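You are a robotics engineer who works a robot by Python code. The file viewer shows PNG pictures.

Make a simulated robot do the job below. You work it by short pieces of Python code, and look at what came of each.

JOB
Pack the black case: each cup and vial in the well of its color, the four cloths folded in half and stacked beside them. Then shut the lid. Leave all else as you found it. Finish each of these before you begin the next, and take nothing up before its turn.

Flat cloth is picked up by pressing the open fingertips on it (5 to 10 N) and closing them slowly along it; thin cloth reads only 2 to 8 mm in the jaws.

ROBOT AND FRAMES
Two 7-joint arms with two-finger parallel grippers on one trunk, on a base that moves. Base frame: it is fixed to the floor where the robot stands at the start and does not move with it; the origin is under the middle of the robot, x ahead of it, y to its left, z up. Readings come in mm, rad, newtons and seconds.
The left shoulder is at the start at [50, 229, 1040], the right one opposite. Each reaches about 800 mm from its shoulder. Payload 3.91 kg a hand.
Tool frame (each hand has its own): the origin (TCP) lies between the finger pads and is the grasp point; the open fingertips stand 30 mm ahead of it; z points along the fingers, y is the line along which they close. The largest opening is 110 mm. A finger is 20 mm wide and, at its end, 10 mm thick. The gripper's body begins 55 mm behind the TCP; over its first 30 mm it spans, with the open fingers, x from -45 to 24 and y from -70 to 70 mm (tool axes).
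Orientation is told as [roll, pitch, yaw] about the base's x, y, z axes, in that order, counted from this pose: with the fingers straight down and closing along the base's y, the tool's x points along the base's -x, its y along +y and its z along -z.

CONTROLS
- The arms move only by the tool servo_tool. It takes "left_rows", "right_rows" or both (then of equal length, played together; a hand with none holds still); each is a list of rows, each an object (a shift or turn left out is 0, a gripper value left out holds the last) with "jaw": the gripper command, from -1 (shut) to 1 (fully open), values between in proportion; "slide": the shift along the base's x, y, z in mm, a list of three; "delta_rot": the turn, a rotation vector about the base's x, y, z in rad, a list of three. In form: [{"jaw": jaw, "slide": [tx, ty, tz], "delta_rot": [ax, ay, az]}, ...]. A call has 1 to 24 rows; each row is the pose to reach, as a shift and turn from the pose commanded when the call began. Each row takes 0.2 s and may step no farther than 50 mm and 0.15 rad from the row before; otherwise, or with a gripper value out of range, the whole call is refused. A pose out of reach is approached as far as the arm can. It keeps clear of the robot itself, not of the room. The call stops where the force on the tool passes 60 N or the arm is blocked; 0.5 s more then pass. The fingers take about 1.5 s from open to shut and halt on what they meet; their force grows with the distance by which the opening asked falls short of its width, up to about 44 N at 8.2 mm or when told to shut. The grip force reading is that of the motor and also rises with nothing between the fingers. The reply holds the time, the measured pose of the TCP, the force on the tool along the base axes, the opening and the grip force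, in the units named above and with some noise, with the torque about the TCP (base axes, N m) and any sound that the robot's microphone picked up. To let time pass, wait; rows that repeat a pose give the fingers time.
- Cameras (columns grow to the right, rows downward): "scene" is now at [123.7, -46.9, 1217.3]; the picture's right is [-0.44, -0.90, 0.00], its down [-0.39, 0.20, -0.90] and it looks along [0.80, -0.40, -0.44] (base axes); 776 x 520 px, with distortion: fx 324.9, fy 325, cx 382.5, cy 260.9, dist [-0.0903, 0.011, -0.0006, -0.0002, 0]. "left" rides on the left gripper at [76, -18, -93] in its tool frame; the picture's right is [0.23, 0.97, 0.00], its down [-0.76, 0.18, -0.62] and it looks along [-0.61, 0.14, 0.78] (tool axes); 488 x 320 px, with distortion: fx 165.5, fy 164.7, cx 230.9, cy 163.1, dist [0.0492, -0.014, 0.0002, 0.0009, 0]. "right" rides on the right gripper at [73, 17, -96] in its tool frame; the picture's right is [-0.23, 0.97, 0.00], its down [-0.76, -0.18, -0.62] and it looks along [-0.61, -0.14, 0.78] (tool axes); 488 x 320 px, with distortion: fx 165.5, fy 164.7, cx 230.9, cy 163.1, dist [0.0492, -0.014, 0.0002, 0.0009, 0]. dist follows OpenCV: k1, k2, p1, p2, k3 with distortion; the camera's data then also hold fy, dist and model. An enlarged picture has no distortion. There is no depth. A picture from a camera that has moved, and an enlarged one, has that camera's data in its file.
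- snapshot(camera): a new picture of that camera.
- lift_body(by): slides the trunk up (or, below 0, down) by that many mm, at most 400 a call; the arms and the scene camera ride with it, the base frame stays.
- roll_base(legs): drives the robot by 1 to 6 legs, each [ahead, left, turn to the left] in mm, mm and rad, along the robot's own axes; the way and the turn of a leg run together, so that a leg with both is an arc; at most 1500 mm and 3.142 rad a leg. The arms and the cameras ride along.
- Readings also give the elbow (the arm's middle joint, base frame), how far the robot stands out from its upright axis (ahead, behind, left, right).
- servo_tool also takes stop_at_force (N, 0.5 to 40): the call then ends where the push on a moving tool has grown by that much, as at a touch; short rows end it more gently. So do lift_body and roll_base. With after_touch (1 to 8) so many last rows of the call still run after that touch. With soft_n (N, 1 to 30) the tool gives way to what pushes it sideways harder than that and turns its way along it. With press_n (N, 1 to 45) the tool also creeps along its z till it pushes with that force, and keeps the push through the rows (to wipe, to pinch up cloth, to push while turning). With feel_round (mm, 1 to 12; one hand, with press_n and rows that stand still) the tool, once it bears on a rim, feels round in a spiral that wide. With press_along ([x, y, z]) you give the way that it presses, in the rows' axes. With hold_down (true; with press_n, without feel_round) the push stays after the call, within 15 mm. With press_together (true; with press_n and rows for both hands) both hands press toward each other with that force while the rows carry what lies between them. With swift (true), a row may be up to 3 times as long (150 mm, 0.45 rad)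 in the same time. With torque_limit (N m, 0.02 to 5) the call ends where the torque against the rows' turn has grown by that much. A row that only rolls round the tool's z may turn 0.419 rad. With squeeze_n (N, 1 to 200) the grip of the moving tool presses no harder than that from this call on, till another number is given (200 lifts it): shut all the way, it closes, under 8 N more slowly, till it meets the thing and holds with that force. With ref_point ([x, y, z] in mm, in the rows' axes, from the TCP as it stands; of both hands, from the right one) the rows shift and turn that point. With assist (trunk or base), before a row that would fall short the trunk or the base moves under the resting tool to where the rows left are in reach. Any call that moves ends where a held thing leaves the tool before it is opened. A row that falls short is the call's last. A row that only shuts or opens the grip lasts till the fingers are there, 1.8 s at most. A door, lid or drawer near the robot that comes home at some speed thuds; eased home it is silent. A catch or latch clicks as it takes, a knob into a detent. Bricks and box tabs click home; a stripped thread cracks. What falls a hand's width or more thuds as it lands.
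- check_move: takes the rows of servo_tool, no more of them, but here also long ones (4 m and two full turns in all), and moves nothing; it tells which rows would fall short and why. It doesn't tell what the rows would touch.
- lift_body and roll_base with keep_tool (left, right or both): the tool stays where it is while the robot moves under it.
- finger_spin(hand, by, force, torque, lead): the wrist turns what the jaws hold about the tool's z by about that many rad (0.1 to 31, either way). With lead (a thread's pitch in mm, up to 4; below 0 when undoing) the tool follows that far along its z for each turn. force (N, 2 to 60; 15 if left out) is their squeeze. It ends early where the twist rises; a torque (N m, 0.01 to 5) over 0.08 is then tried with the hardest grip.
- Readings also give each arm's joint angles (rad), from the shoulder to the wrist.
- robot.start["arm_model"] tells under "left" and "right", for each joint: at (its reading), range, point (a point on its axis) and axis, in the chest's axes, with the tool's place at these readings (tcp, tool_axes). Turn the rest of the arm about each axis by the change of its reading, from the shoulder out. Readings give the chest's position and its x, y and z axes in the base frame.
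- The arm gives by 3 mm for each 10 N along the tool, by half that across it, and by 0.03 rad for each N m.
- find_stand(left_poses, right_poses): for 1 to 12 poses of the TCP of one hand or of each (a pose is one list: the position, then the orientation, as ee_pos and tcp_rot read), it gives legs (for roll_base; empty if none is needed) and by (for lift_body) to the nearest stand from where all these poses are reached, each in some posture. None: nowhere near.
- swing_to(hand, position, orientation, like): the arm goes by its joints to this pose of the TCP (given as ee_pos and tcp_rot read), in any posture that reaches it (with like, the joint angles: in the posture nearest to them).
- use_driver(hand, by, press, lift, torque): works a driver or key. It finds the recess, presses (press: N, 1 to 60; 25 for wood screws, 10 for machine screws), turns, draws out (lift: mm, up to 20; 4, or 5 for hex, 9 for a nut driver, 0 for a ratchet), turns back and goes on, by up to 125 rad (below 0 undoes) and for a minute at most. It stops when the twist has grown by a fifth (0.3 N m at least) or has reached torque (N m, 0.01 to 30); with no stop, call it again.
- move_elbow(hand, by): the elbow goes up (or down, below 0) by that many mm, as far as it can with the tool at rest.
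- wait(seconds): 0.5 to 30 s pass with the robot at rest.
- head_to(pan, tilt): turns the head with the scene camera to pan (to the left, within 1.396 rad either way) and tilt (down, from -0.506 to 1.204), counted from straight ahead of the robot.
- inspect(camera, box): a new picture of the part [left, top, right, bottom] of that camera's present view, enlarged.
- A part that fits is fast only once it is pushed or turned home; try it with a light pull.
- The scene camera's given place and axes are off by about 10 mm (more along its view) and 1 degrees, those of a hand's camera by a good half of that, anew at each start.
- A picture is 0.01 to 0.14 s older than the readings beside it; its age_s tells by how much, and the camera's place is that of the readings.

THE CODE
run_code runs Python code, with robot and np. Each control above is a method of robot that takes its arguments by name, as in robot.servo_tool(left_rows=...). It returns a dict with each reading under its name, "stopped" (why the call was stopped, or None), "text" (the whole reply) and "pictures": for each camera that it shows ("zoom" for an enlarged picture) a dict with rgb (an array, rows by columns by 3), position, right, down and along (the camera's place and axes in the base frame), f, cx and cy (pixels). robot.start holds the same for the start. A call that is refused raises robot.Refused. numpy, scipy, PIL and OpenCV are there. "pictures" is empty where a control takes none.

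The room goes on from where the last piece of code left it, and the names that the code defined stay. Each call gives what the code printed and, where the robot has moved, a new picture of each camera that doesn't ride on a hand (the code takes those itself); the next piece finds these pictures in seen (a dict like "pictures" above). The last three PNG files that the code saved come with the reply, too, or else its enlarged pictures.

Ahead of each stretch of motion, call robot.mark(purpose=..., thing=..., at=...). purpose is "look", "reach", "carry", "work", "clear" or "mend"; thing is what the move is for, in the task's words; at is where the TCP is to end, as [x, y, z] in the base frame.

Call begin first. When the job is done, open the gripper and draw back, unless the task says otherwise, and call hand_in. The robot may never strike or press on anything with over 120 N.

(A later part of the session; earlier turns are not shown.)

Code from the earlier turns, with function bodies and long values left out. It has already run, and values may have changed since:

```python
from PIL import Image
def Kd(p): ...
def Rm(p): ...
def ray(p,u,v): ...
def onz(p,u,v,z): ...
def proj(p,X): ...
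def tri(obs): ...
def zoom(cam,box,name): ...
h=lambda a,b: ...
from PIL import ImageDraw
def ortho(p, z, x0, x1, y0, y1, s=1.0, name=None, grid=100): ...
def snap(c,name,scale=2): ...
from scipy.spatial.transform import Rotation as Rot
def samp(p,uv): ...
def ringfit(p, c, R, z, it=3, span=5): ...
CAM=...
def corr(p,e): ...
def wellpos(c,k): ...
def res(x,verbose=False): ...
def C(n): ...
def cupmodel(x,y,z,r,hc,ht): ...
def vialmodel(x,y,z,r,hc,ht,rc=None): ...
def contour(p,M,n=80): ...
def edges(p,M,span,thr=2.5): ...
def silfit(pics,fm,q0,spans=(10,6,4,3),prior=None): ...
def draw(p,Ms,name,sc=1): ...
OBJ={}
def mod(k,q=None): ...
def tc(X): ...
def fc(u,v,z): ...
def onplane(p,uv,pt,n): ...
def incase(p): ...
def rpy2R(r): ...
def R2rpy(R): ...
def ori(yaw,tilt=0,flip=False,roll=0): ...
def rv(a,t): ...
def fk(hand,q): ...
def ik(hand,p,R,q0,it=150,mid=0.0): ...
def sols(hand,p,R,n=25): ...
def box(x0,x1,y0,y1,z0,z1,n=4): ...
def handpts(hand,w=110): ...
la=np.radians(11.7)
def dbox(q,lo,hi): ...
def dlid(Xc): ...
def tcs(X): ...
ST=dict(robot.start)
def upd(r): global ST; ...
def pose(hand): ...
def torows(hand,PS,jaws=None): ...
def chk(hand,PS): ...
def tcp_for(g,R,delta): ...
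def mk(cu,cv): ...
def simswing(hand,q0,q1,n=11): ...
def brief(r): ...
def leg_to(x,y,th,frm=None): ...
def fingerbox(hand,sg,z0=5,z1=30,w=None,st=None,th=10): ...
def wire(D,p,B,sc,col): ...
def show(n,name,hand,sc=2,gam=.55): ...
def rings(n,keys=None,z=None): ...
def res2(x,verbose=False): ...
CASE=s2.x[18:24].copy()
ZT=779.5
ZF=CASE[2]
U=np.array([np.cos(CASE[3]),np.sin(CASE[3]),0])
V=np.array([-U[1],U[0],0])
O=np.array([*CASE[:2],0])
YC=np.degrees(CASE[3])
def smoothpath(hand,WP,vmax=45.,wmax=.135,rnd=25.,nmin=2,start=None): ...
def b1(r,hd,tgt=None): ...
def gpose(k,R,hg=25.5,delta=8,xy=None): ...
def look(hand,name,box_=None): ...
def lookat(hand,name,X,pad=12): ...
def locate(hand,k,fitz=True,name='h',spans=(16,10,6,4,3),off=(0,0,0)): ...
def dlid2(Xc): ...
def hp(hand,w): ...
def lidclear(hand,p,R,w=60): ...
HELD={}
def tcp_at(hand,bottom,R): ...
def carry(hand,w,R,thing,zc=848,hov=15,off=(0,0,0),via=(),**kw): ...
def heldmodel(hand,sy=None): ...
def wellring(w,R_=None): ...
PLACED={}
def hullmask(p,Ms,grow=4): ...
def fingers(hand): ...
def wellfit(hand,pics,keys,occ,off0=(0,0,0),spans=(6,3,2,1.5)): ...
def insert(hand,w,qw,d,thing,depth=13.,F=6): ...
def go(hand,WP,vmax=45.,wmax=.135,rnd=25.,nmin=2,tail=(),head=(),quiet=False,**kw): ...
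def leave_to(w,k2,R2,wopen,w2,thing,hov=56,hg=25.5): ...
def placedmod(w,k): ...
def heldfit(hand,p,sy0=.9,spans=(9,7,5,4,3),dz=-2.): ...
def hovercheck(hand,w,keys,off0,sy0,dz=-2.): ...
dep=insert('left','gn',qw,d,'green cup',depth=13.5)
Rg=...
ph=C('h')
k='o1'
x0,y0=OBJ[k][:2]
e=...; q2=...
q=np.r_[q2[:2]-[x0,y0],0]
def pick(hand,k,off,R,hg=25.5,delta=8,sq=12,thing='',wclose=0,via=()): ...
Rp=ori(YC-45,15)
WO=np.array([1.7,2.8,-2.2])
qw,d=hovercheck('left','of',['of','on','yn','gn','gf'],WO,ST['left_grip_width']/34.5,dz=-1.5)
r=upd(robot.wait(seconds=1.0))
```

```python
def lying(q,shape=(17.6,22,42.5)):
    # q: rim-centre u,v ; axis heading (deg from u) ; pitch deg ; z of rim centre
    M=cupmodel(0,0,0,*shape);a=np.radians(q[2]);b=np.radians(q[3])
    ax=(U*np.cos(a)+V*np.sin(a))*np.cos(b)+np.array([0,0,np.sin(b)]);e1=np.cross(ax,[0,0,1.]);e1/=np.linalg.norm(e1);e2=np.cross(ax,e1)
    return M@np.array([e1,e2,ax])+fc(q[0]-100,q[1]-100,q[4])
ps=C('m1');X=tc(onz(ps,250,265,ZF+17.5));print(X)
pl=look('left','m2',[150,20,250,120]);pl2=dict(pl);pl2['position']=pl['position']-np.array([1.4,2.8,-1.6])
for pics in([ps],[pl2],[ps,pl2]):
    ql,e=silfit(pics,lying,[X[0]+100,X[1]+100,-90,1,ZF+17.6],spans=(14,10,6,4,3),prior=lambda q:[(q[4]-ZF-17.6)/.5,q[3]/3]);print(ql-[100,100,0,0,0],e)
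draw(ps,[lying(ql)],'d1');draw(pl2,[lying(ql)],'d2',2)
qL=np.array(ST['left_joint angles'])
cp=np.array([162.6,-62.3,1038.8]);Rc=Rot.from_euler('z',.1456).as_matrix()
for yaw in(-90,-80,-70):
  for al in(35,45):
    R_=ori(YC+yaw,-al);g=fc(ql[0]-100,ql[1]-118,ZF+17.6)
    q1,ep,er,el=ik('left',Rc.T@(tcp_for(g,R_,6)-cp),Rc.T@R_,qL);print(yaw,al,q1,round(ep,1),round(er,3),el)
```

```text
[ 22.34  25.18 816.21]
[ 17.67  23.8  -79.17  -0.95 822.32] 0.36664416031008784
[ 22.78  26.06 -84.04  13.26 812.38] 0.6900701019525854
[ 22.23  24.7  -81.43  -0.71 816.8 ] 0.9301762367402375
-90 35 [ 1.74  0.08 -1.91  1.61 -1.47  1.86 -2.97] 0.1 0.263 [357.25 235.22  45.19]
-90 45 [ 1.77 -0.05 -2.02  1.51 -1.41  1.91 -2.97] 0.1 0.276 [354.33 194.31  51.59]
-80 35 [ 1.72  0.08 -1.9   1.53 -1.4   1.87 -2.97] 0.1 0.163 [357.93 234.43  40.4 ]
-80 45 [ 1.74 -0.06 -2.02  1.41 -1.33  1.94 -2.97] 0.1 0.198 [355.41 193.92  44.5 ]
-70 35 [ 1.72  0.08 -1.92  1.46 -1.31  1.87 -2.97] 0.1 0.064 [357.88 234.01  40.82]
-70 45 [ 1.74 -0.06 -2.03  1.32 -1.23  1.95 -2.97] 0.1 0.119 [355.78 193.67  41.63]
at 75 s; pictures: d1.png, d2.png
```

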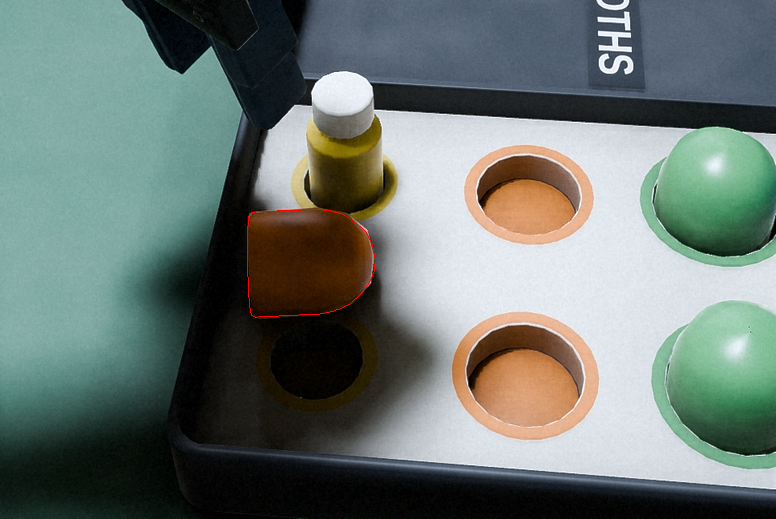

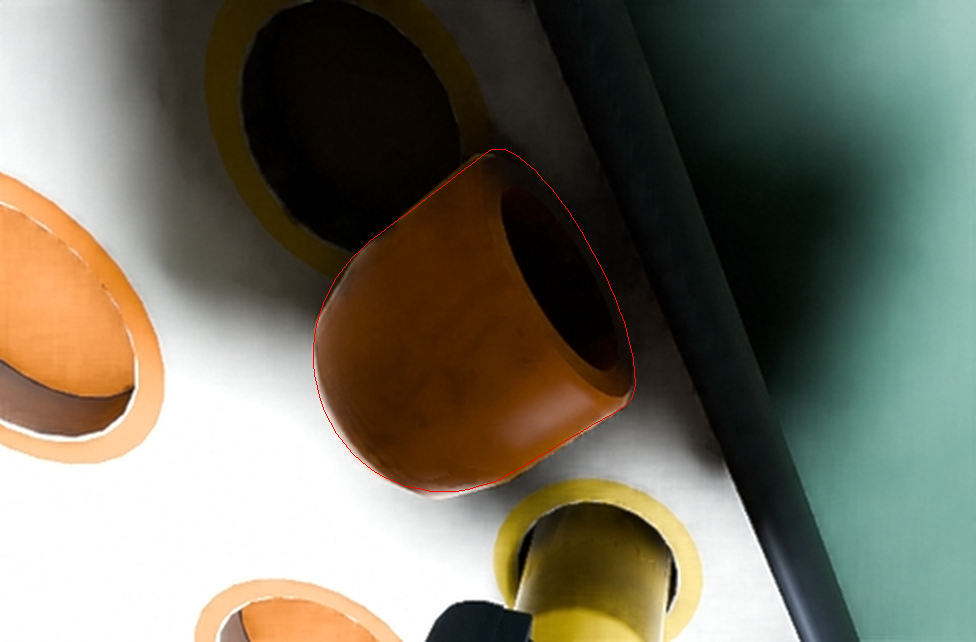

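```python
a=np.radians(-81.4);AX=U*np.cos(a)+V*np.sin(a);RIM=fc(22.3,24.7,ZF+17.6)+np.array([1.4,2.8,-1.6])
def cand(al,roll,flip,hg=22,delta=6):
    R_=Rot.from_rotvec(AX*np.radians(roll)).as_matrix()@ori(YC-81.4,-al,flip)
    return tcp_for(RIM+AX*hg,R_,delta),R_
for flip in(False,True):
  for al in(40,45):
    for roll in(-20,-10,0,10,20):
        tp,R_=cand(al,roll,flip)
        t=robot.check_move(left_rows=torows('left',[(tp-R_[:,2]*45+[0,0,20],R_),(tp,R_)]))['text']
        q1,ep,er,el=ik('left',Rc.T@(tp-cp),Rc.T@R_,qL+[0,0,0,0,0,0,2.5*flip])
        print(flip,al,roll,'z_tool(u,v,z)',np.array([U,V,[0,0,1]])@R_[:,2],q1,t[:110])
```

```text
False 40 -20 z_tool(u,v,z) [-0.36  0.6  -0.72] [ 1.6  -0.   -1.86  1.2  -1.29  1.98 -2.97] left hand would fall short: row 1, 2 (row 1: joint 6, 7 at its end (1 is at the shoulder); short by 32.0 mm an
False 40 -10 z_tool(u,v,z) [-0.23  0.62 -0.75] [ 1.66  0.01 -1.89  1.34 -1.35  1.98 -2.97] left hand would fall short: row 1, 2 (row 1: joint 6, 7 at its end (1 is at the shoulder); short by 25.0 mm an
False 40 0 z_tool(u,v,z) [-0.1   0.64 -0.77] [ 1.73  0.   -1.96  1.46 -1.38  1.91 -2.97] left hand would fall short: row 1, 2 (row 1: joint 6, 7 at its end (1 is at the shoulder); short by 16.0 mm an
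False 40 10 z_tool(u,v,z) [ 0.04  0.66 -0.75] [ 1.81 -0.03 -2.04  1.55 -1.41  1.82 -2.97] every row is in reach
False 40 20 z_tool(u,v,z) [ 0.16  0.67 -0.72] [ 1.91 -0.1  -2.15  1.63 -1.4   1.72 -2.87] every row is in reach
False 45 -20 z_tool(u,v,z) [-0.34  0.66 -0.66] [ 1.62 -0.07 -1.94  1.14 -1.26  1.98 -2.97] left hand would fall short: row 1, 2 (row 1: joint 6, 7 at its end (1 is at the shoulder); short by 35.0 mm an
False 45 -10 z_tool(u,v,z) [-0.23  0.68 -0.7 ] [ 1.67 -0.05 -1.97  1.28 -1.32  1.98 -2.97] left hand would fall short: row 1, 2 (row 1: joint 6, 7 at its end (1 is at the shoulder); short by 28.0 mm an
False 45 0 z_tool(u,v,z) [-0.11  0.7  -0.71] [ 1.74 -0.06 -2.02  1.39 -1.35  1.94 -2.97] left hand would fall short: row 1, 2 (row 1: joint 6, 7 at its end (1 is at the shoulder); short by 18.0 mm an
False 45 10 z_tool(u,v,z) [ 0.02  0.72 -0.7 ] [ 1.82 -0.1  -2.1   1.48 -1.36  1.85 -2.97] left hand would fall short: row 1, 2 (row 1: joint 6, 7 at its end (1 is at the shoulder); short by 5.0 mm and
False 45 20 z_tool(u,v,z) [ 0.13  0.74 -0.66] [ 1.89 -0.16 -2.17  1.56 -1.37  1.78 -2.88] every row is in reach
True 40 -20 z_tool(u,v,z) [-0.36  0.6  -0.72] [ 1.78 -0.08 -2.15  1.22 -1.05  1.88 -0.42] every row is in reach
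True 40 -10 z_tool(u,v,z) [-0.23  0.62 -0.75] [ 1.83 -0.07 -2.14  1.34 -1.13  1.81 -0.26] every row is in reach
True 40 0 z_tool(u,v,z) [-0.1   0.64 -0.77] [ 1.87 -0.07 -2.14  1.46 -1.21  1.75 -0.08] every row is in reach
True 40 10 z_tool(u,v,z) [ 0.04  0.66 -0.75] [ 1.91 -0.09 -2.15  1.55 -1.3   1.71  0.09] every row is in reach
True 40 20 z_tool(u,v,z) [ 0.16  0.67 -0.72] [ 1.94 -0.12 -2.17  1.63 -1.38  1.69  0.27] every row is in reach
True 45 -20 z_tool(u,v,z) [-0.34  0.66 -0.66] [ 1.78 -0.15 -2.2   1.17 -1.05  1.92 -0.45] every row is in reach
True 45 -10 z_tool(u,v,z) [-0.23  0.68 -0.7 ] [ 1.82 -0.13 -2.18  1.29 -1.13  1.86 -0.27] every row is in reach
True 45 0 z_tool(u,v,z) [-0.11  0.7  -0.71] [ 1.85 -0.13 -2.17  1.39 -1.2   1.81 -0.1 ] every row is in reach
True 45 10 z_tool(u,v,z) [ 0.02  0.72 -0.7 ] [ 1.89 -0.14 -2.18  1.48 -1.27  1.77  0.07] every row is in reach
True 45 20 z_tool(u,v,z) [ 0.13  0.74 -0.66] [ 1.91 -0.17 -2.2   1.56 -1.35  1.75  0.25] every row is in reach
at 75 s; pictures: scene
```

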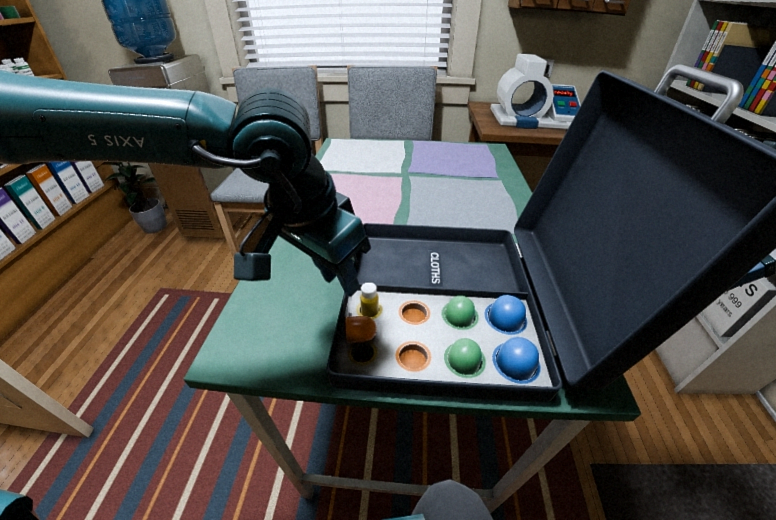

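```python
tp,Rl=cand(40,13,False,21,4)
pre=tp-Rl[:,2]*42+[0,0,4]
print(tc(tp),tc(pre),lidclear('left',pre,Rl))
robot.mark(purpose='mend',thing='orange cup',at=pre.tolist())
go('left',[(pre+[0,0,22],Rl,46),(pre,Rl,46)],rnd=15)
ql=np.array([122.3,124.7,-81.4,0,ZF+17.6])
pl=lookat('left','m2',lying(ql),30);pw=look('left','hw')
qw=wellfit('left',[pw,pl],['on','of','yn'],[lying(ql)+WO]+fingers('left'),WO,spans=(5,3,2,1.5))
ql2,e=silfit([pl],lambda q:lying(q)+qw,ql,spans=(14,10,6,4,3),prior=lambda q:[(q[4]-ZF-17.6)/.3,q[3]/1]);print(ql2-[100,100,0,0,0],e)
I=dict(pl);I['rgb']=(255*(pl['rgb']/255.)**.55).astype('u1');draw(I,[lying(ql2)+qw],'d1',2);snap('left','d2');
```

```text
[ 25.3  -10.69 834.11] [ 22.18 -38.47 869.46] 72.58729385535298
t 77.7 left [557.9, 26.7, 869.3] err [-0.11  0.16 -0.16] F [0.2, -0.2, 0.0] w 46.3 0.1 q [ 1.91 -0.11 -2.02  1.52 -1.32  1.85 -3.  ] stop None ["left joints allow a turn about the tool's z of: [0.0, -3.84]"]
well offset [-1.17 -0.29 -3.08] n 69 med 0.55 {'on': 10, 'of': 17, 'yn': 42}
[  25.83   15.24 -102.59   40.52  825.36] 0.7111122332866096
at 78 s; pictures: scene, d1.png, d2.png
```

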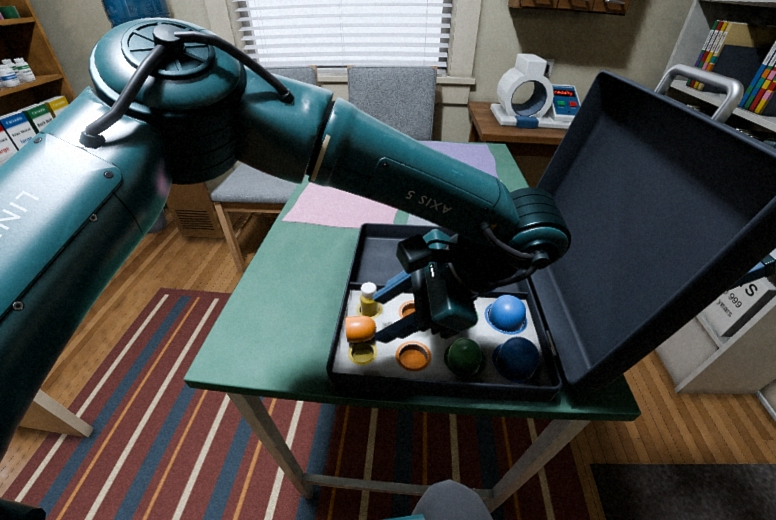

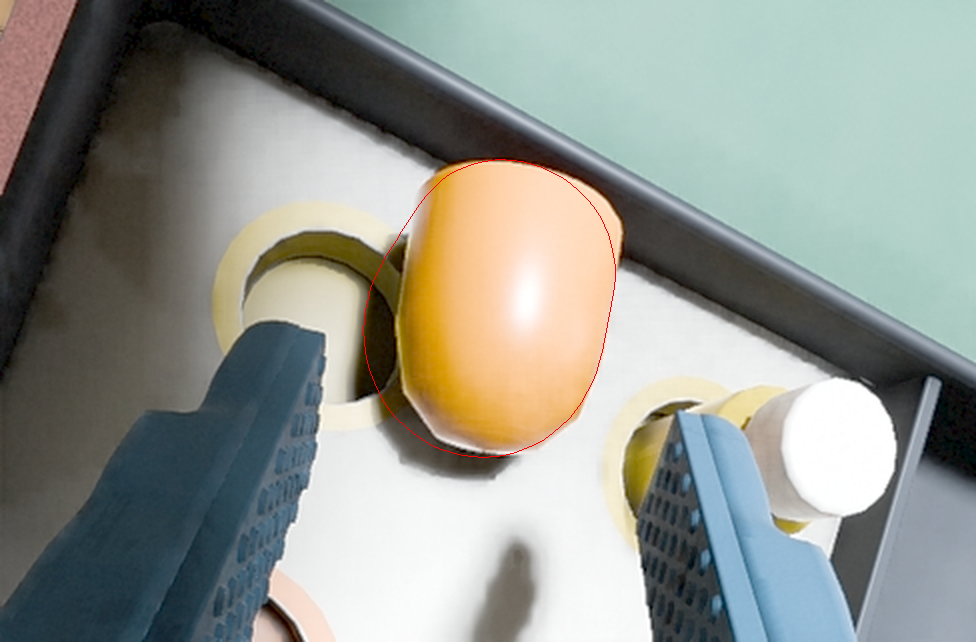

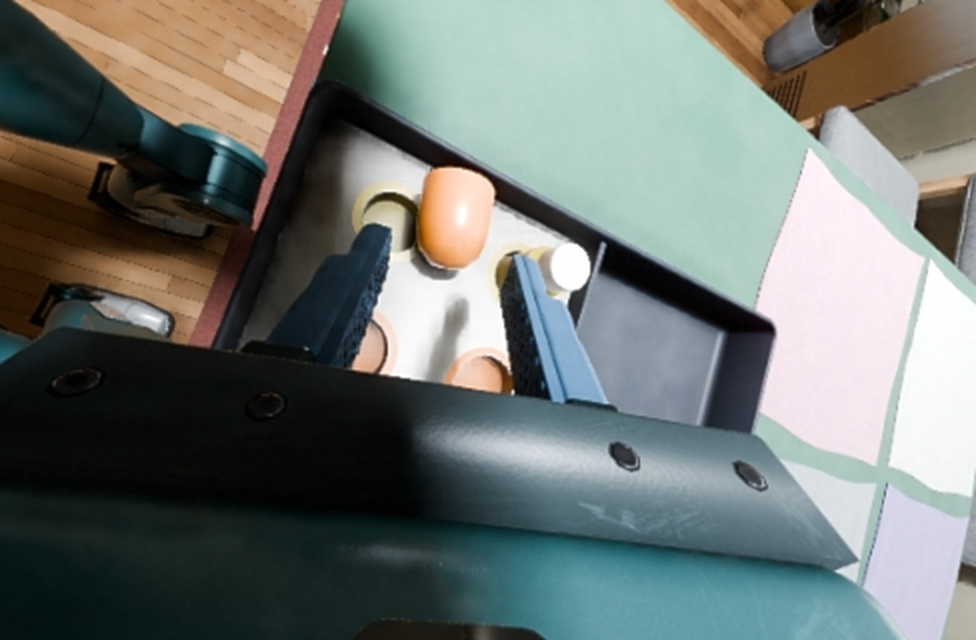

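```python
zoom('scene',[330,280,420,375],'m1');ps=C('m1')
SH=(17.6,23,43)
f3=lambda q:lying([q[0],q[1],q[2],0,ZF+17.6],SH)
qs,e=silfit([ps],f3,[122.3,124.7,-81.4],spans=(10,6,4,3));print('scene',qs-[100,100,0],e)
qw=wellfit('left',[pw,pl],['on','of','yn','yf'],[f3(qs)+WO,placedmod('yf','v1')+WO]+fingers('left'),np.array([0,0,-2.]),spans=(3,2,1.5))
for dz in(-1,-3):
    qh,e=silfit([pl],lambda q:f3(q)+[0,0,dz],qs,spans=(14,10,6,4,3));print('hand',dz,qh-[100,100,0],e)
I=dict(pl);I['rgb']=(255*(pl['rgb']/255.)**.8).astype('u1');draw(I,[f3(qh)+[0,0,dz],wellring('yn')+qw,wellring('yf')+qw],'d1',2);draw(ps,[f3(qs),wellring('yn')],'d2')
```

```text
m1 (519, 776, 3) 1745.9 428.9 -102.7
scene [ 22.81  24.62 -81.03] 0.9181163427730326
well offset [-1.36 -0.25 -2.97] n 79 med 0.61 {'on': 11, 'of': 16, 'yn': 42, 'yf': 10}
hand -1 [ 25.39  28.86 -82.77] 0.7849240372444797
hand -3 [ 26.11  29.83 -83.54] 0.6082417699006868
at 78 s; pictures: m1.png, d1.png, d2.png
```

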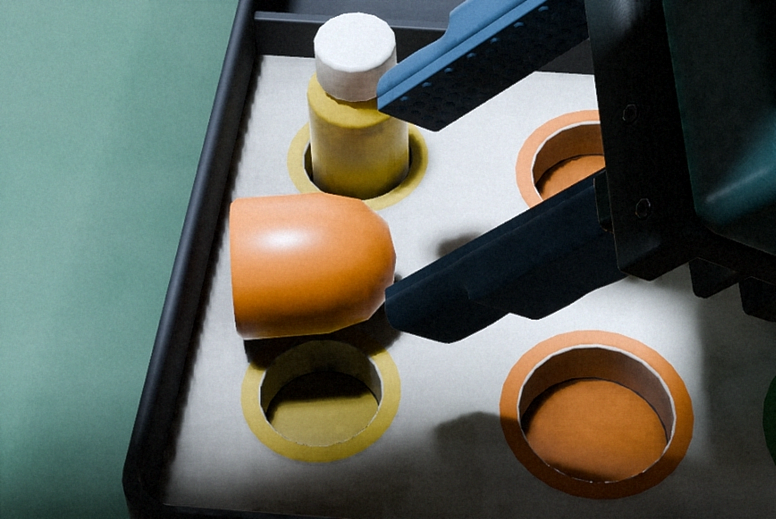

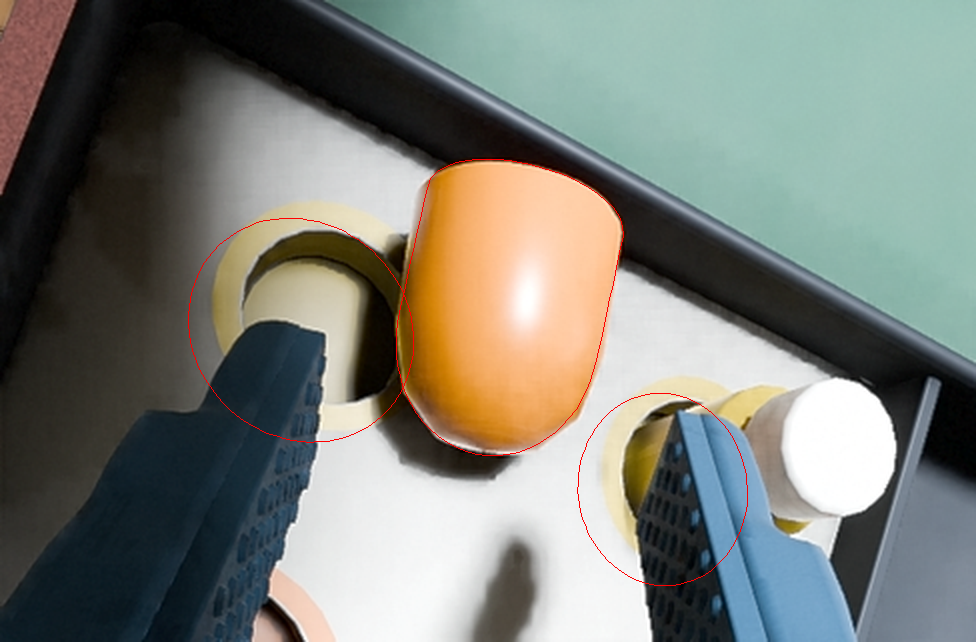

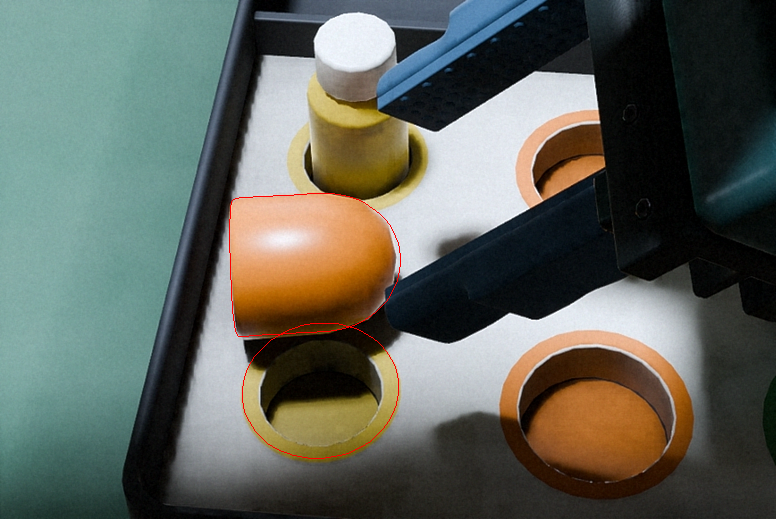

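```python
a=np.radians(-81.8);AX=U*np.cos(a)+V*np.sin(a);RIM=fc(25.7,29.2,ZF+17.6-2)
tp=tcp_for(RIM+AX*20.5,Rl,4.5)
robot.mark(purpose='mend',thing='orange cup',at=tp.tolist())
r=go('left',[(tp-Rl[:,2]*20,Rl),(tp,Rl)],vmax=8,rnd=4,stop_at_force=8)
r=upd(robot.servo_tool(left_rows=[{'jaw':-1}],squeeze_n=8));b1(r,'left')
p_,R_=pose('left');b=R_.T@(RIM-p_);b[1]=0
HELD['left']=dict(k='o1',b=b,up=R_.T@AX);print(HELD['left'])
p=look('left','h',[170,60,290,170]);Image.fromarray(p['rgb']).resize((976,642),Image.LANCZOS).save('d1.png');zoom('scene',[330,280,420,375],'d2');
```

```text
t 80.0 left [557.8, 56.8, 833.4] err [-0.26 -0.59  0.06] F [0.1, -0.3, -0.2] w 46.3 0.1 q [ 1.86 -0.04 -2.08  1.58 -1.39  1.78 -2.99] stop None ["left joints allow a turn about the tool's z of: [0.0, -5.061]"]
t 81.5 left [557.7, 56.9, 833.4]  F [0.0, -0.2, 0.1] w 30.8 5.1 q [ 1.86 -0.04 -2.08  1.58 -1.39  1.78 -2.99] stop None ["left joints allow a turn about the tool's z of: [0.0, -5.061]"]
{'k': 'o1', 'b': array([15.86,  0.  , 39.06]), 'up': array([-0.77, -0.01, -0.64])}
d2 (519, 776, 3) 1745.9 428.9 -102.7
at 82 s; pictures: scene, d1.png, d2.png
```

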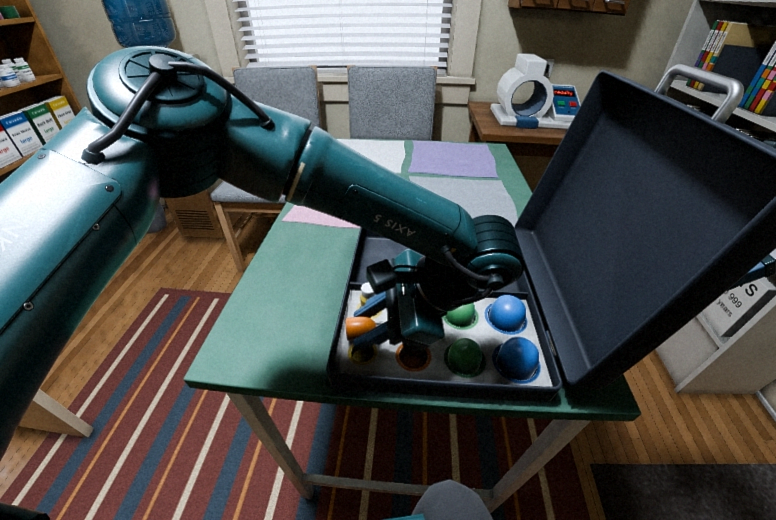

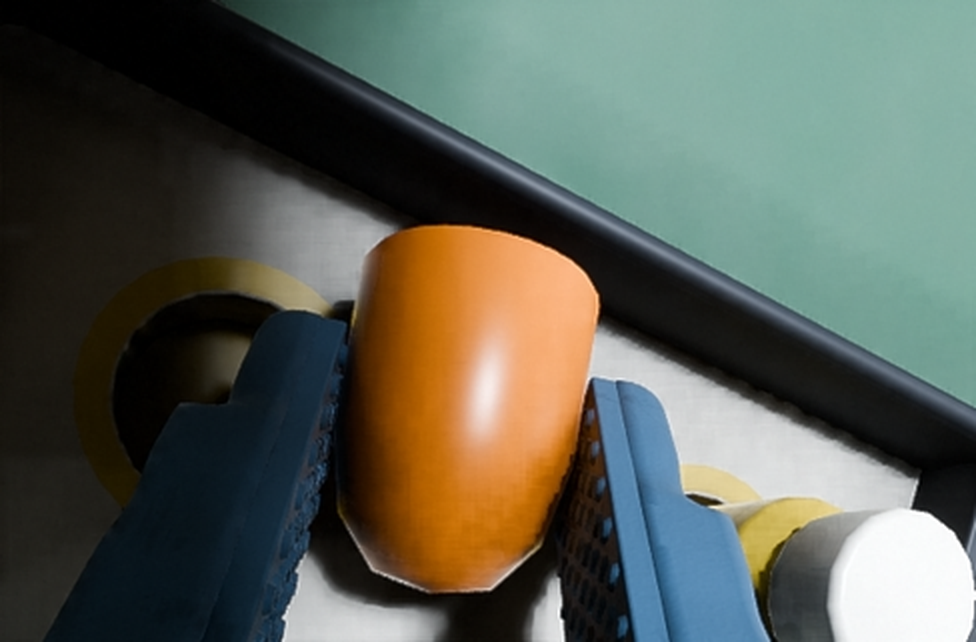

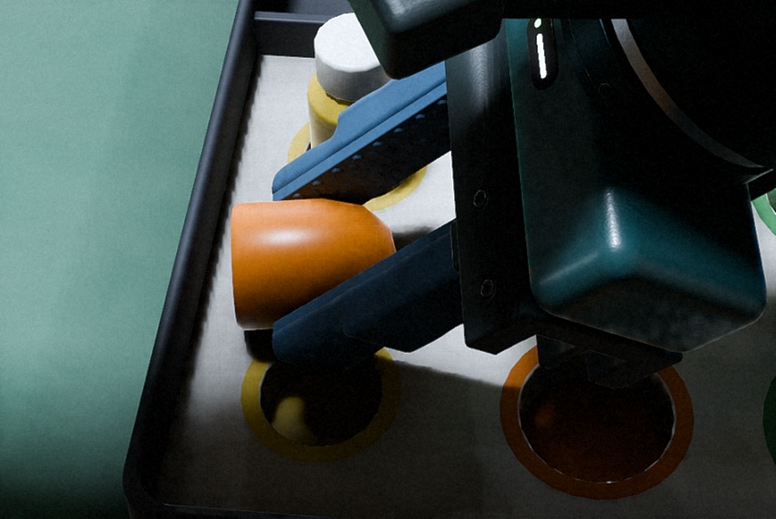

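```python
def hp2(hand,w):
    cy=-18 if hand=='left' else 17
    return dict(finger=np.r_[box(-10,10,w/2,w/2+10,5,30,4),box(-10,10,-w/2-10,-w/2,5,30,4),box(-11,11,w/2,w/2+16,-55,5,7),box(-11,11,-w/2-16,-w/2,-55,5,7)],body=box(-45,24,-78,78,-115,-55,12),cam=box(62,105,cy-22,cy+22,-135,-80,6),wrist=box(-42,42,-42,42,-220,-115,6))
def clear(hand,p,R,w,off=(0,0,0)):
    out={}
    for nm,pts in hp2(hand,w).items():
        Xc=tcs(pts@R.T+p-np.array(off));d={'lid':dlid2(Xc).min()}
        d['table']=dbox(Xc,[-61,-366,750],[852,245,779.5]).min()
        d['foam']=dbox(Xc,[-50,-250,780],[117,36,798.7]).min()
        d['wall']=min(dbox(Xc,*b_).min() for b_ in[([-53,-254,780],[-48,41,820]),([283,-254,780],[289,41,820]),([-53,35,780],[289,41,820]),([-53,-254,780],[289,-249,820]),([117,-250,780],[121,36,814])])
        for wl,k in PLACED.items():
            c=tc(wellpos(CASE,wl));r_=OBJ[k][2];top=783.5+OBJ[k][4]
            zc=np.clip(Xc[:,2],780,top-(r_ if k[0]!='v' else 4));d[wl]=(np.linalg.norm(Xc-np.c_[np.full(len(zc),c[0]),np.full(len(zc),c[1]),zc],axis=1)-r_).min()
        k=min(d,key=d.get);out[nm]=(k,round(float(d[k]),1))
    return out
def pathclear(hand,WP,w,off=(0,0,0),**kw):
    PS,_=smoothpath(hand,WP,**kw);best={}
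    for i,(p,R) in enumerate(PS):
        for nm,(k,d) in clear(hand,p,R,w,off).items():
            if nm not in best or d<best[nm][1]: best[nm]=(k,d,i)
    print(len(PS),'rows; least clearance',best)
Rp=ori(YC-65,50);wp=wellpos(CASE,'on')+WO
print('up',Rp@HELD['left']['up'])
for yw in(-55,-65,-75): print(yw,clear('left',tcp_at('left',wp-[0,0,8],ori(YC+yw,50)),ori(YC+yw,50),31,WO))
p_,R_=pose('left')
WP=[(p_+[0,0,45]-V*8,R_),(tcp_at('left',wp+[0,0,50],Rp),Rp),(tcp_at('left',wp+[0,0,18],Rp),Rp)]
pathclear('left',WP,31,WO,rnd=18,vmax=35)
```

```text
up [-0.01 -0.    1.  ]
-55 {'finger': ('foam', 2.3), 'body': ('wall', 24.9), 'cam': ('wall', 17.1), 'wrist': ('wall', 51.7)}
-65 {'finger': ('foam', 2.3), 'body': ('wall', 24.9), 'cam': ('wall', 7.3), 'wrist': ('wall', 51.6)}
-75 {'finger': ('foam', 2.3), 'body': ('yf', 15.6), 'cam': ('wall', 7.6), 'wrist': ('wall', 51.7)}
16 rows; least clearance {'finger': ('yf', 10.7, 0), 'body': ('wall', 29.3, 0), 'cam': ('wall', 23.3, 15), 'wrist': ('gn', 75.1, 0)}
at 82 s; pictures: none, as the robot has not moved
```

```python
Rp=ori(YC-52,50)
WP=[(p_+[0,0,45]-V*8,R_),(tcp_at('left',wp+[0,0,50],Rp),Rp),(tcp_at('left',wp+[0,0,16],Rp),Rp)]
pathclear('left',WP,31,WO,rnd=18,vmax=35)
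robot.mark(purpose='mend',thing='orange cup',at=WP[-1][0].tolist())
go('left',WP,rnd=18,vmax=35)
OBJ['o1'][2:]=[17.6,21,42.5]
pz=lookat('left','h',np.r_[wellring('on'),heldmodel('left')],25)
I=dict(pz);I['rgb']=(255*(pz['rgb']/255.)**.6).astype('u1');draw(I,[heldmodel('left',.88),wellring('on')+WO,wellring('on',19.3)+WO],'d1',2)
zoom('scene',[365,300,465,390],'sz');ps=C('sz');I=dict(ps);I['rgb']=(255*(ps['rgb']/255.)**.6).astype('u1');draw(I,[heldmodel('left',.88)-WO,wellring('on'),wellring('on',19.3)],'d2',1)
```

```text
16 rows; least clearance {'finger': ('yf', 10.7, 0), 'body': ('wall', 29.6, 0), 'cam': ('wall', 32.7, 15), 'wrist': ('wall', 75.2, 15)}
t 85.1 left [528.2, 8.4, 849.7] err [ 0.11 -0.04 -0.07] F [-0.1, 0.0, -0.2] w 28.6 7.0 q [ 1.54  0.76 -1.82  2.4  -2.56  0.85 -2.03] stop None ["left joints allow a turn about the tool's z of: [1.571, -5.934]"]
sz (519, 776, 3) 1820.5 201.4 -219.7
at 85 s; pictures: scene, d1.png, sz.png, d2.png
```

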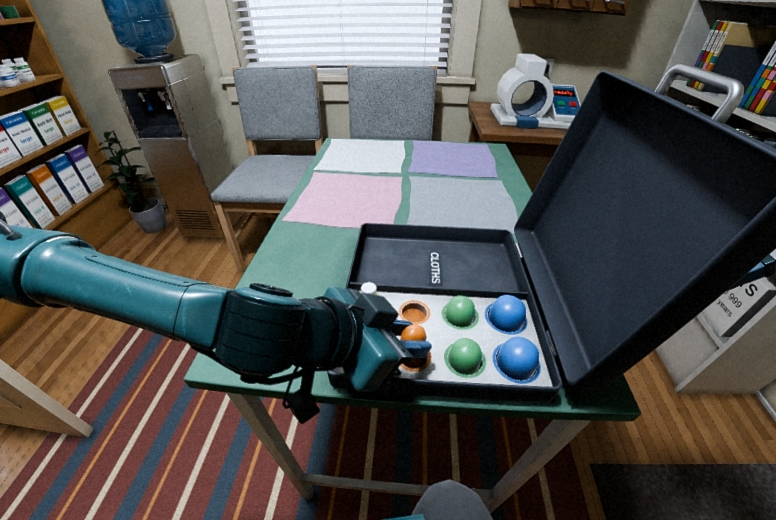

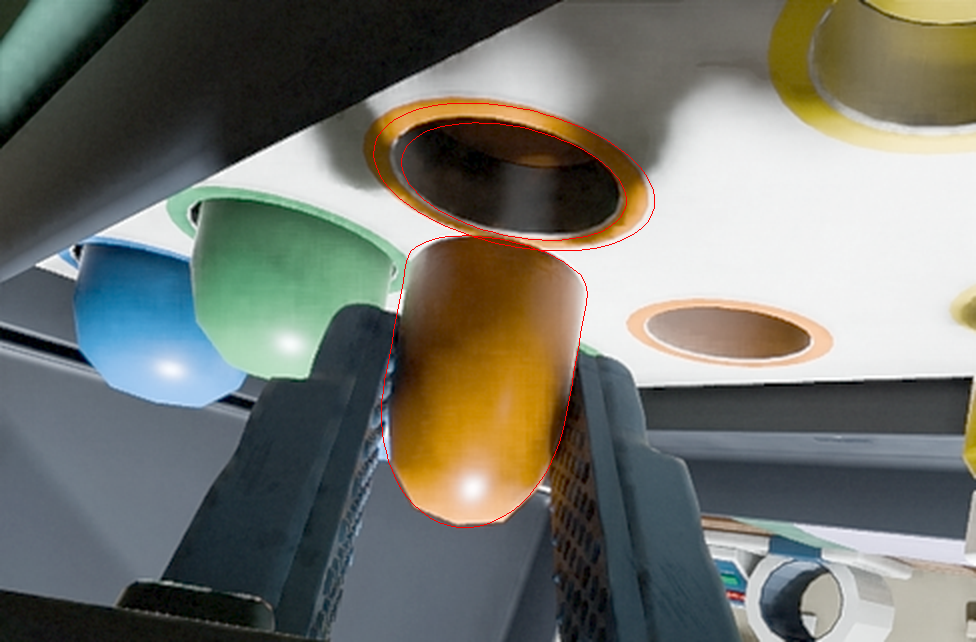

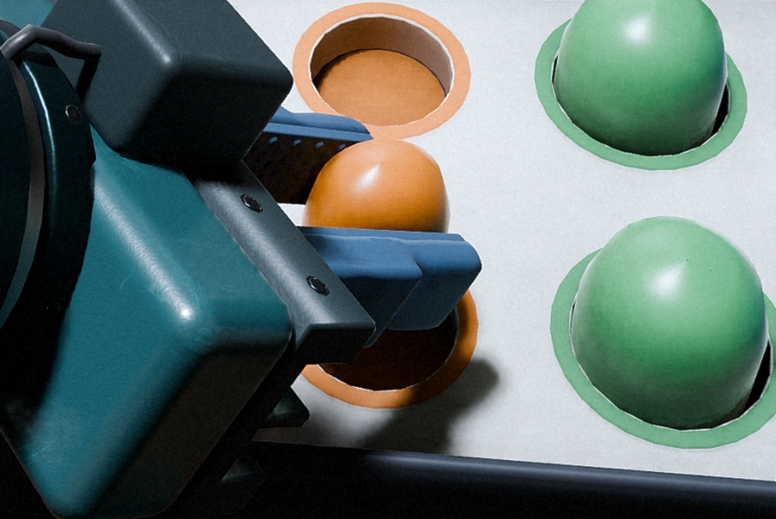

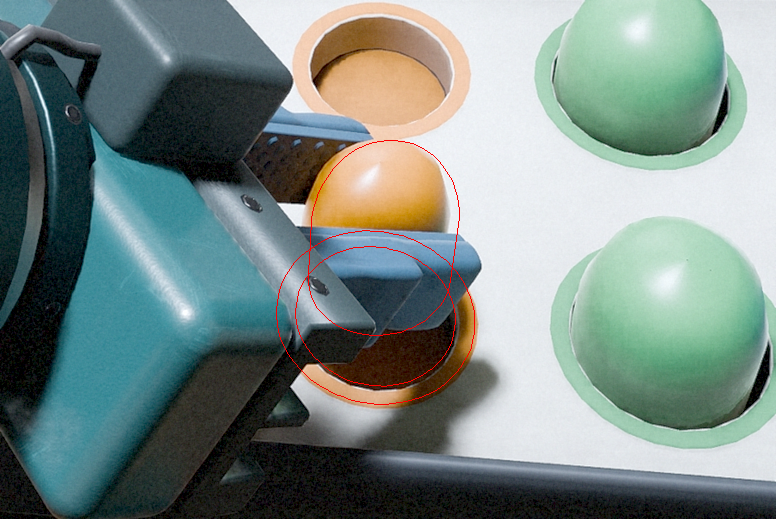

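```python
occ=[heldmodel('left')]+fingers('left')+[placedmod(a,b)+WO for a,b in PLACED.items()]
qw=wellfit('left',[pz],['on','of','yn','gn'],occ,WO,spans=(4,3,2,1.5))
d,M=heldfit('left',pz,.84,dz=0)
psq=dict(ps);psq['position']=ps['position']+qw
I=dict(pz);I['rgb']=(255*(pz['rgb']/255.)**.6).astype('u1');draw(I,[M,wellring('on')+qw,wellring('on',19.3)+qw,wellring('of')+qw,wellring('yn')+qw],'d1',2)
draw(psq,[M,wellring('on')+qw],'d2',1)
```

```text
well offset [ 0.32  1.93 -2.35] n 180 med 0.15 {'on': 59, 'of': 90, 'yn': 31, 'gn': 0}
held shift [-0.    0.41  0.  ] (x,y) [-0.28  0.3 ] sy 0.845 res 0.52
at 85 s; pictures: d1.png, d2.png
```

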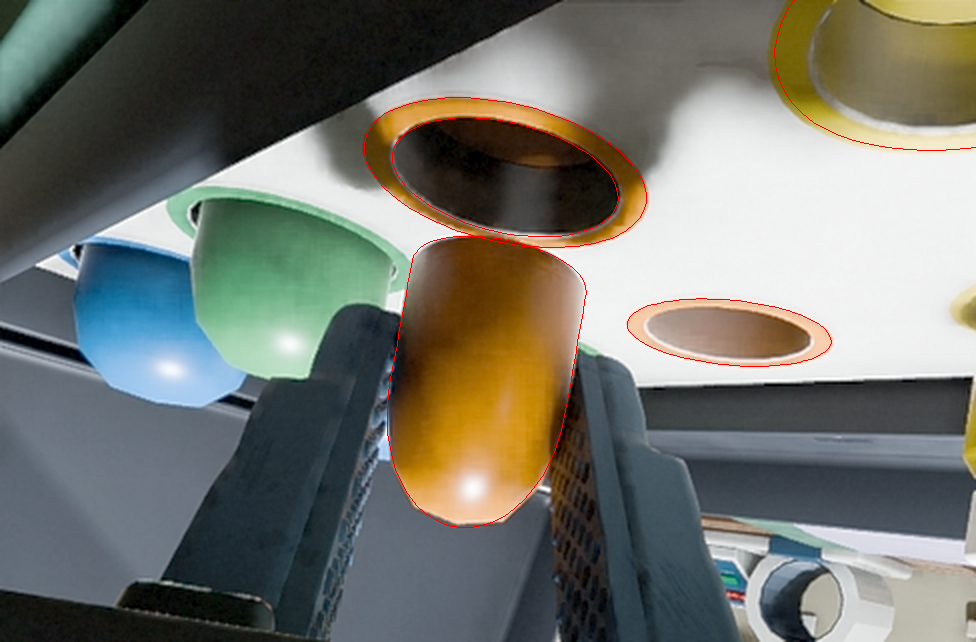

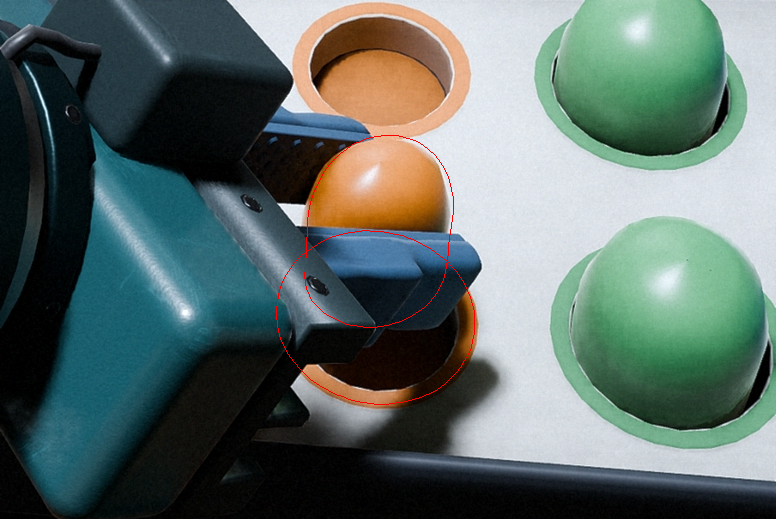

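```python
p_,R_=pose('left');HELD['left']['b']=HELD['left']['b']+R_.T@d
wp=wellpos(CASE,'on')+qw;t1=tcp_at('left',wp+[0,0,7],R_);t2=tcp_at('left',wp+[0,0,-9.5],R_)
robot.mark(purpose='mend',thing='orange cup',at=t2.tolist())
go('left',[(t1,R_),(t2,R_)],vmax=5,rnd=2,stop_at_force=5)
p_,R_=pose('left');dep=wp[2]-(p_+R_@HELD['left']['b'])[2];print(dep)
p=look('left','h',[160,50,300,180]);Image.fromarray((255*(p['rgb']/255.)**.6).astype('u1')).resize((976,642),Image.LANCZOS).save('d1.png')
```

```text
t 87.0 left [526.7, 7.7, 824.1] err [0.05 0.43 0.04] F [-0.1, 0.0, -0.3] w 28.6 7.3 q [ 1.48  0.74 -1.86  2.37 -2.67  0.83 -2.  ] stop None ["left joints allow a turn about the tool's z of: [1.396, -5.585]"]
9.495391829511618
at 87 s; pictures: scene, d1.png
```

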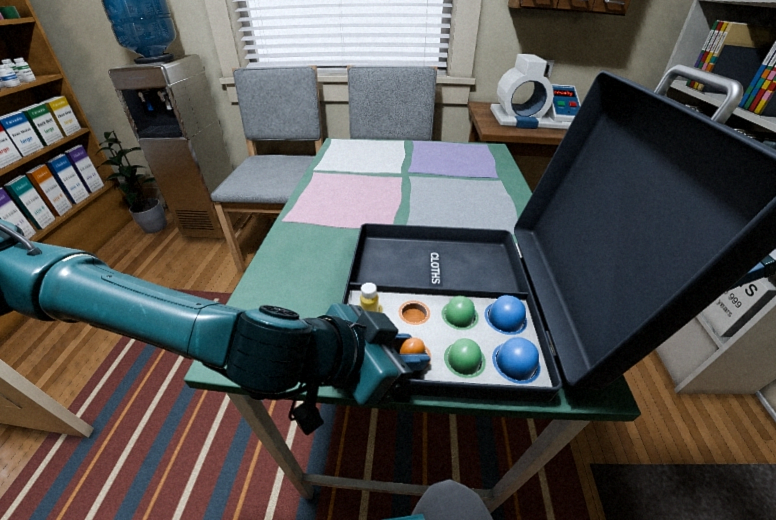

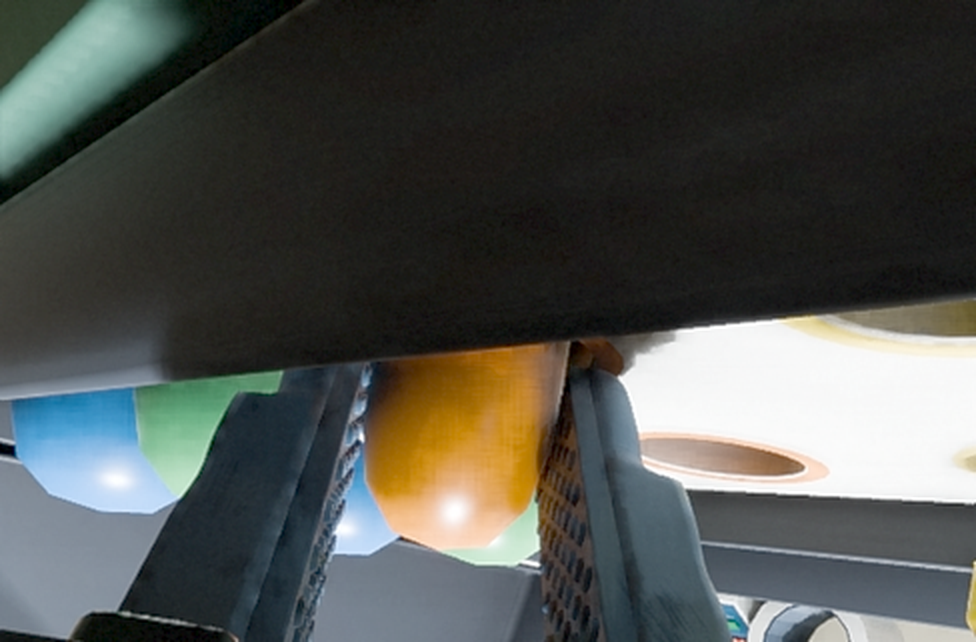

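```python
OBJ['o2']=np.r_[fc(218,-326,0)[:2],OBJ['o1'][2:]];OBJ['v2']=np.r_[fc(64,-323,0)[:2],OBJ['v1'][2:]]
for k in('o2','v2'):
    q,p=locate('right',k,False,spans=(30,20,14,10,6,4,3));OBJ[k][:2]+=q[:2]
    q,p=locate('right',k,False);OBJ[k][:2]+=q[:2];print(k,tc([*OBJ[k][:2],0]))
    I=dict(p);I['rgb']=(255*(p['rgb']/255.)**.5).astype('u1');draw(I,[mod(k)],'d_'+k,1)
    q1,e=silfit([C('r1z')],lambda q:mod(k)+np.r_[q-100,0],[100,100],spans=(14,10,6,4,3));print(' from the earlier pose',q1-100,e)
# lid's back lower edge, triangulated from the two right-hand views
pa=C('r1z');pb=C('r2c')
def plane(p,a,b):
    n=np.cross(ray(p,*a),ray(p,*b));return n/np.linalg.norm(n),np.array(p['position'])
n1,o1=plane(pa,(5,185),(455,14));n2,o2=plane(pb,h(5,357),h(900,127))
for u_ in(50,220):
    X=np.linalg.solve(np.array([n1,n2,U]),[n1@o1,n2@o2,U@O+u_]);print('lid back lower edge',tc(X))
for nm,(a_,b_) in {'lab1':((),())}.items(): pass
```

```text
o2 offset [-6.73  2.07  0.  ] res 0.46
o2 offset [-0.    0.03  0.  ] res 0.53
o2 [ 211.65 -322.94    0.  ]
 from the earlier pose [-2.1   2.59] 0.5190226103236171
v2 offset [-6.38  1.4   0.  ] res 0.48
v2 offset [ 0.06 -0.09  0.  ] res 0.43
v2 [  57.93 -320.79    0.  ]
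 from the earlier pose [-3.32  2.79] 0.18661388192379036
lid back lower edge [  50.   -277.39  776.49]
lid back lower edge [ 220.   -294.83  803.88]
at 87 s; pictures: d_o2.png, d_v2.png
```

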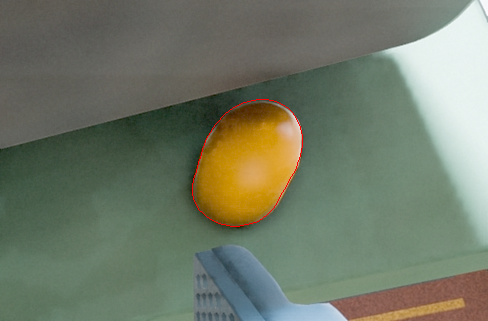

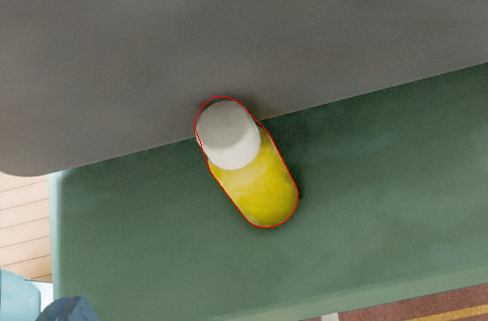

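```python
def lidpt(u,dep,hh,ang_=None,hv=-255,hz=823):
    a_=la if ang_ is None else ang_
    return fc(u,hv-dep*np.cos(a_)-hh*np.sin(a_),hz-dep*np.sin(a_)+hh*np.cos(a_))
def lidbox(u0,u1,d0,d1,h0,h1): return np.array([lidpt(u,d_,hh) for u in(u0,u1) for d_ in(d0,d1) for hh in(h0,h1)])
ps=look('scene','sf');I=Image.fromarray((255*(ps['rgb']/255.)**.5).astype('u1')).resize((1552,1040),Image.LANCZOS);D=ImageDraw.Draw(I)
wire(D,ps,lidbox(-53,289,0,40,0,294),2,(255,0,0))
wire(D,ps,np.array([fc(u,v,z) for u in(-53,289) for v in(-254,41) for z in(780,820)]),2,(0,255,0))
p_,R_=pose('left');wire(D,ps,box(62,105,-40,4,-135,-80,2)@R_.T+p_-qw,2,(255,255,0));wire(D,ps,box(-45,24,-78,78,-115,-55,2)@R_.T+p_-qw,2,(255,255,0))
I.save('d1.png')
for z in(808,812,816): print(tc(np.linalg.solve(np.array([[0,0,1],n2,U]),[z,n2@o2,U@O+130])))
print(tc(lidpt(130,40,0)))
```

```text
[ 130.   -299.17  808.  ]
[ 130.   -302.09  812.  ]
[ 130. -305.  816.]
[ 130.   -294.17  814.89]
at 87 s; pictures: d1.png
```

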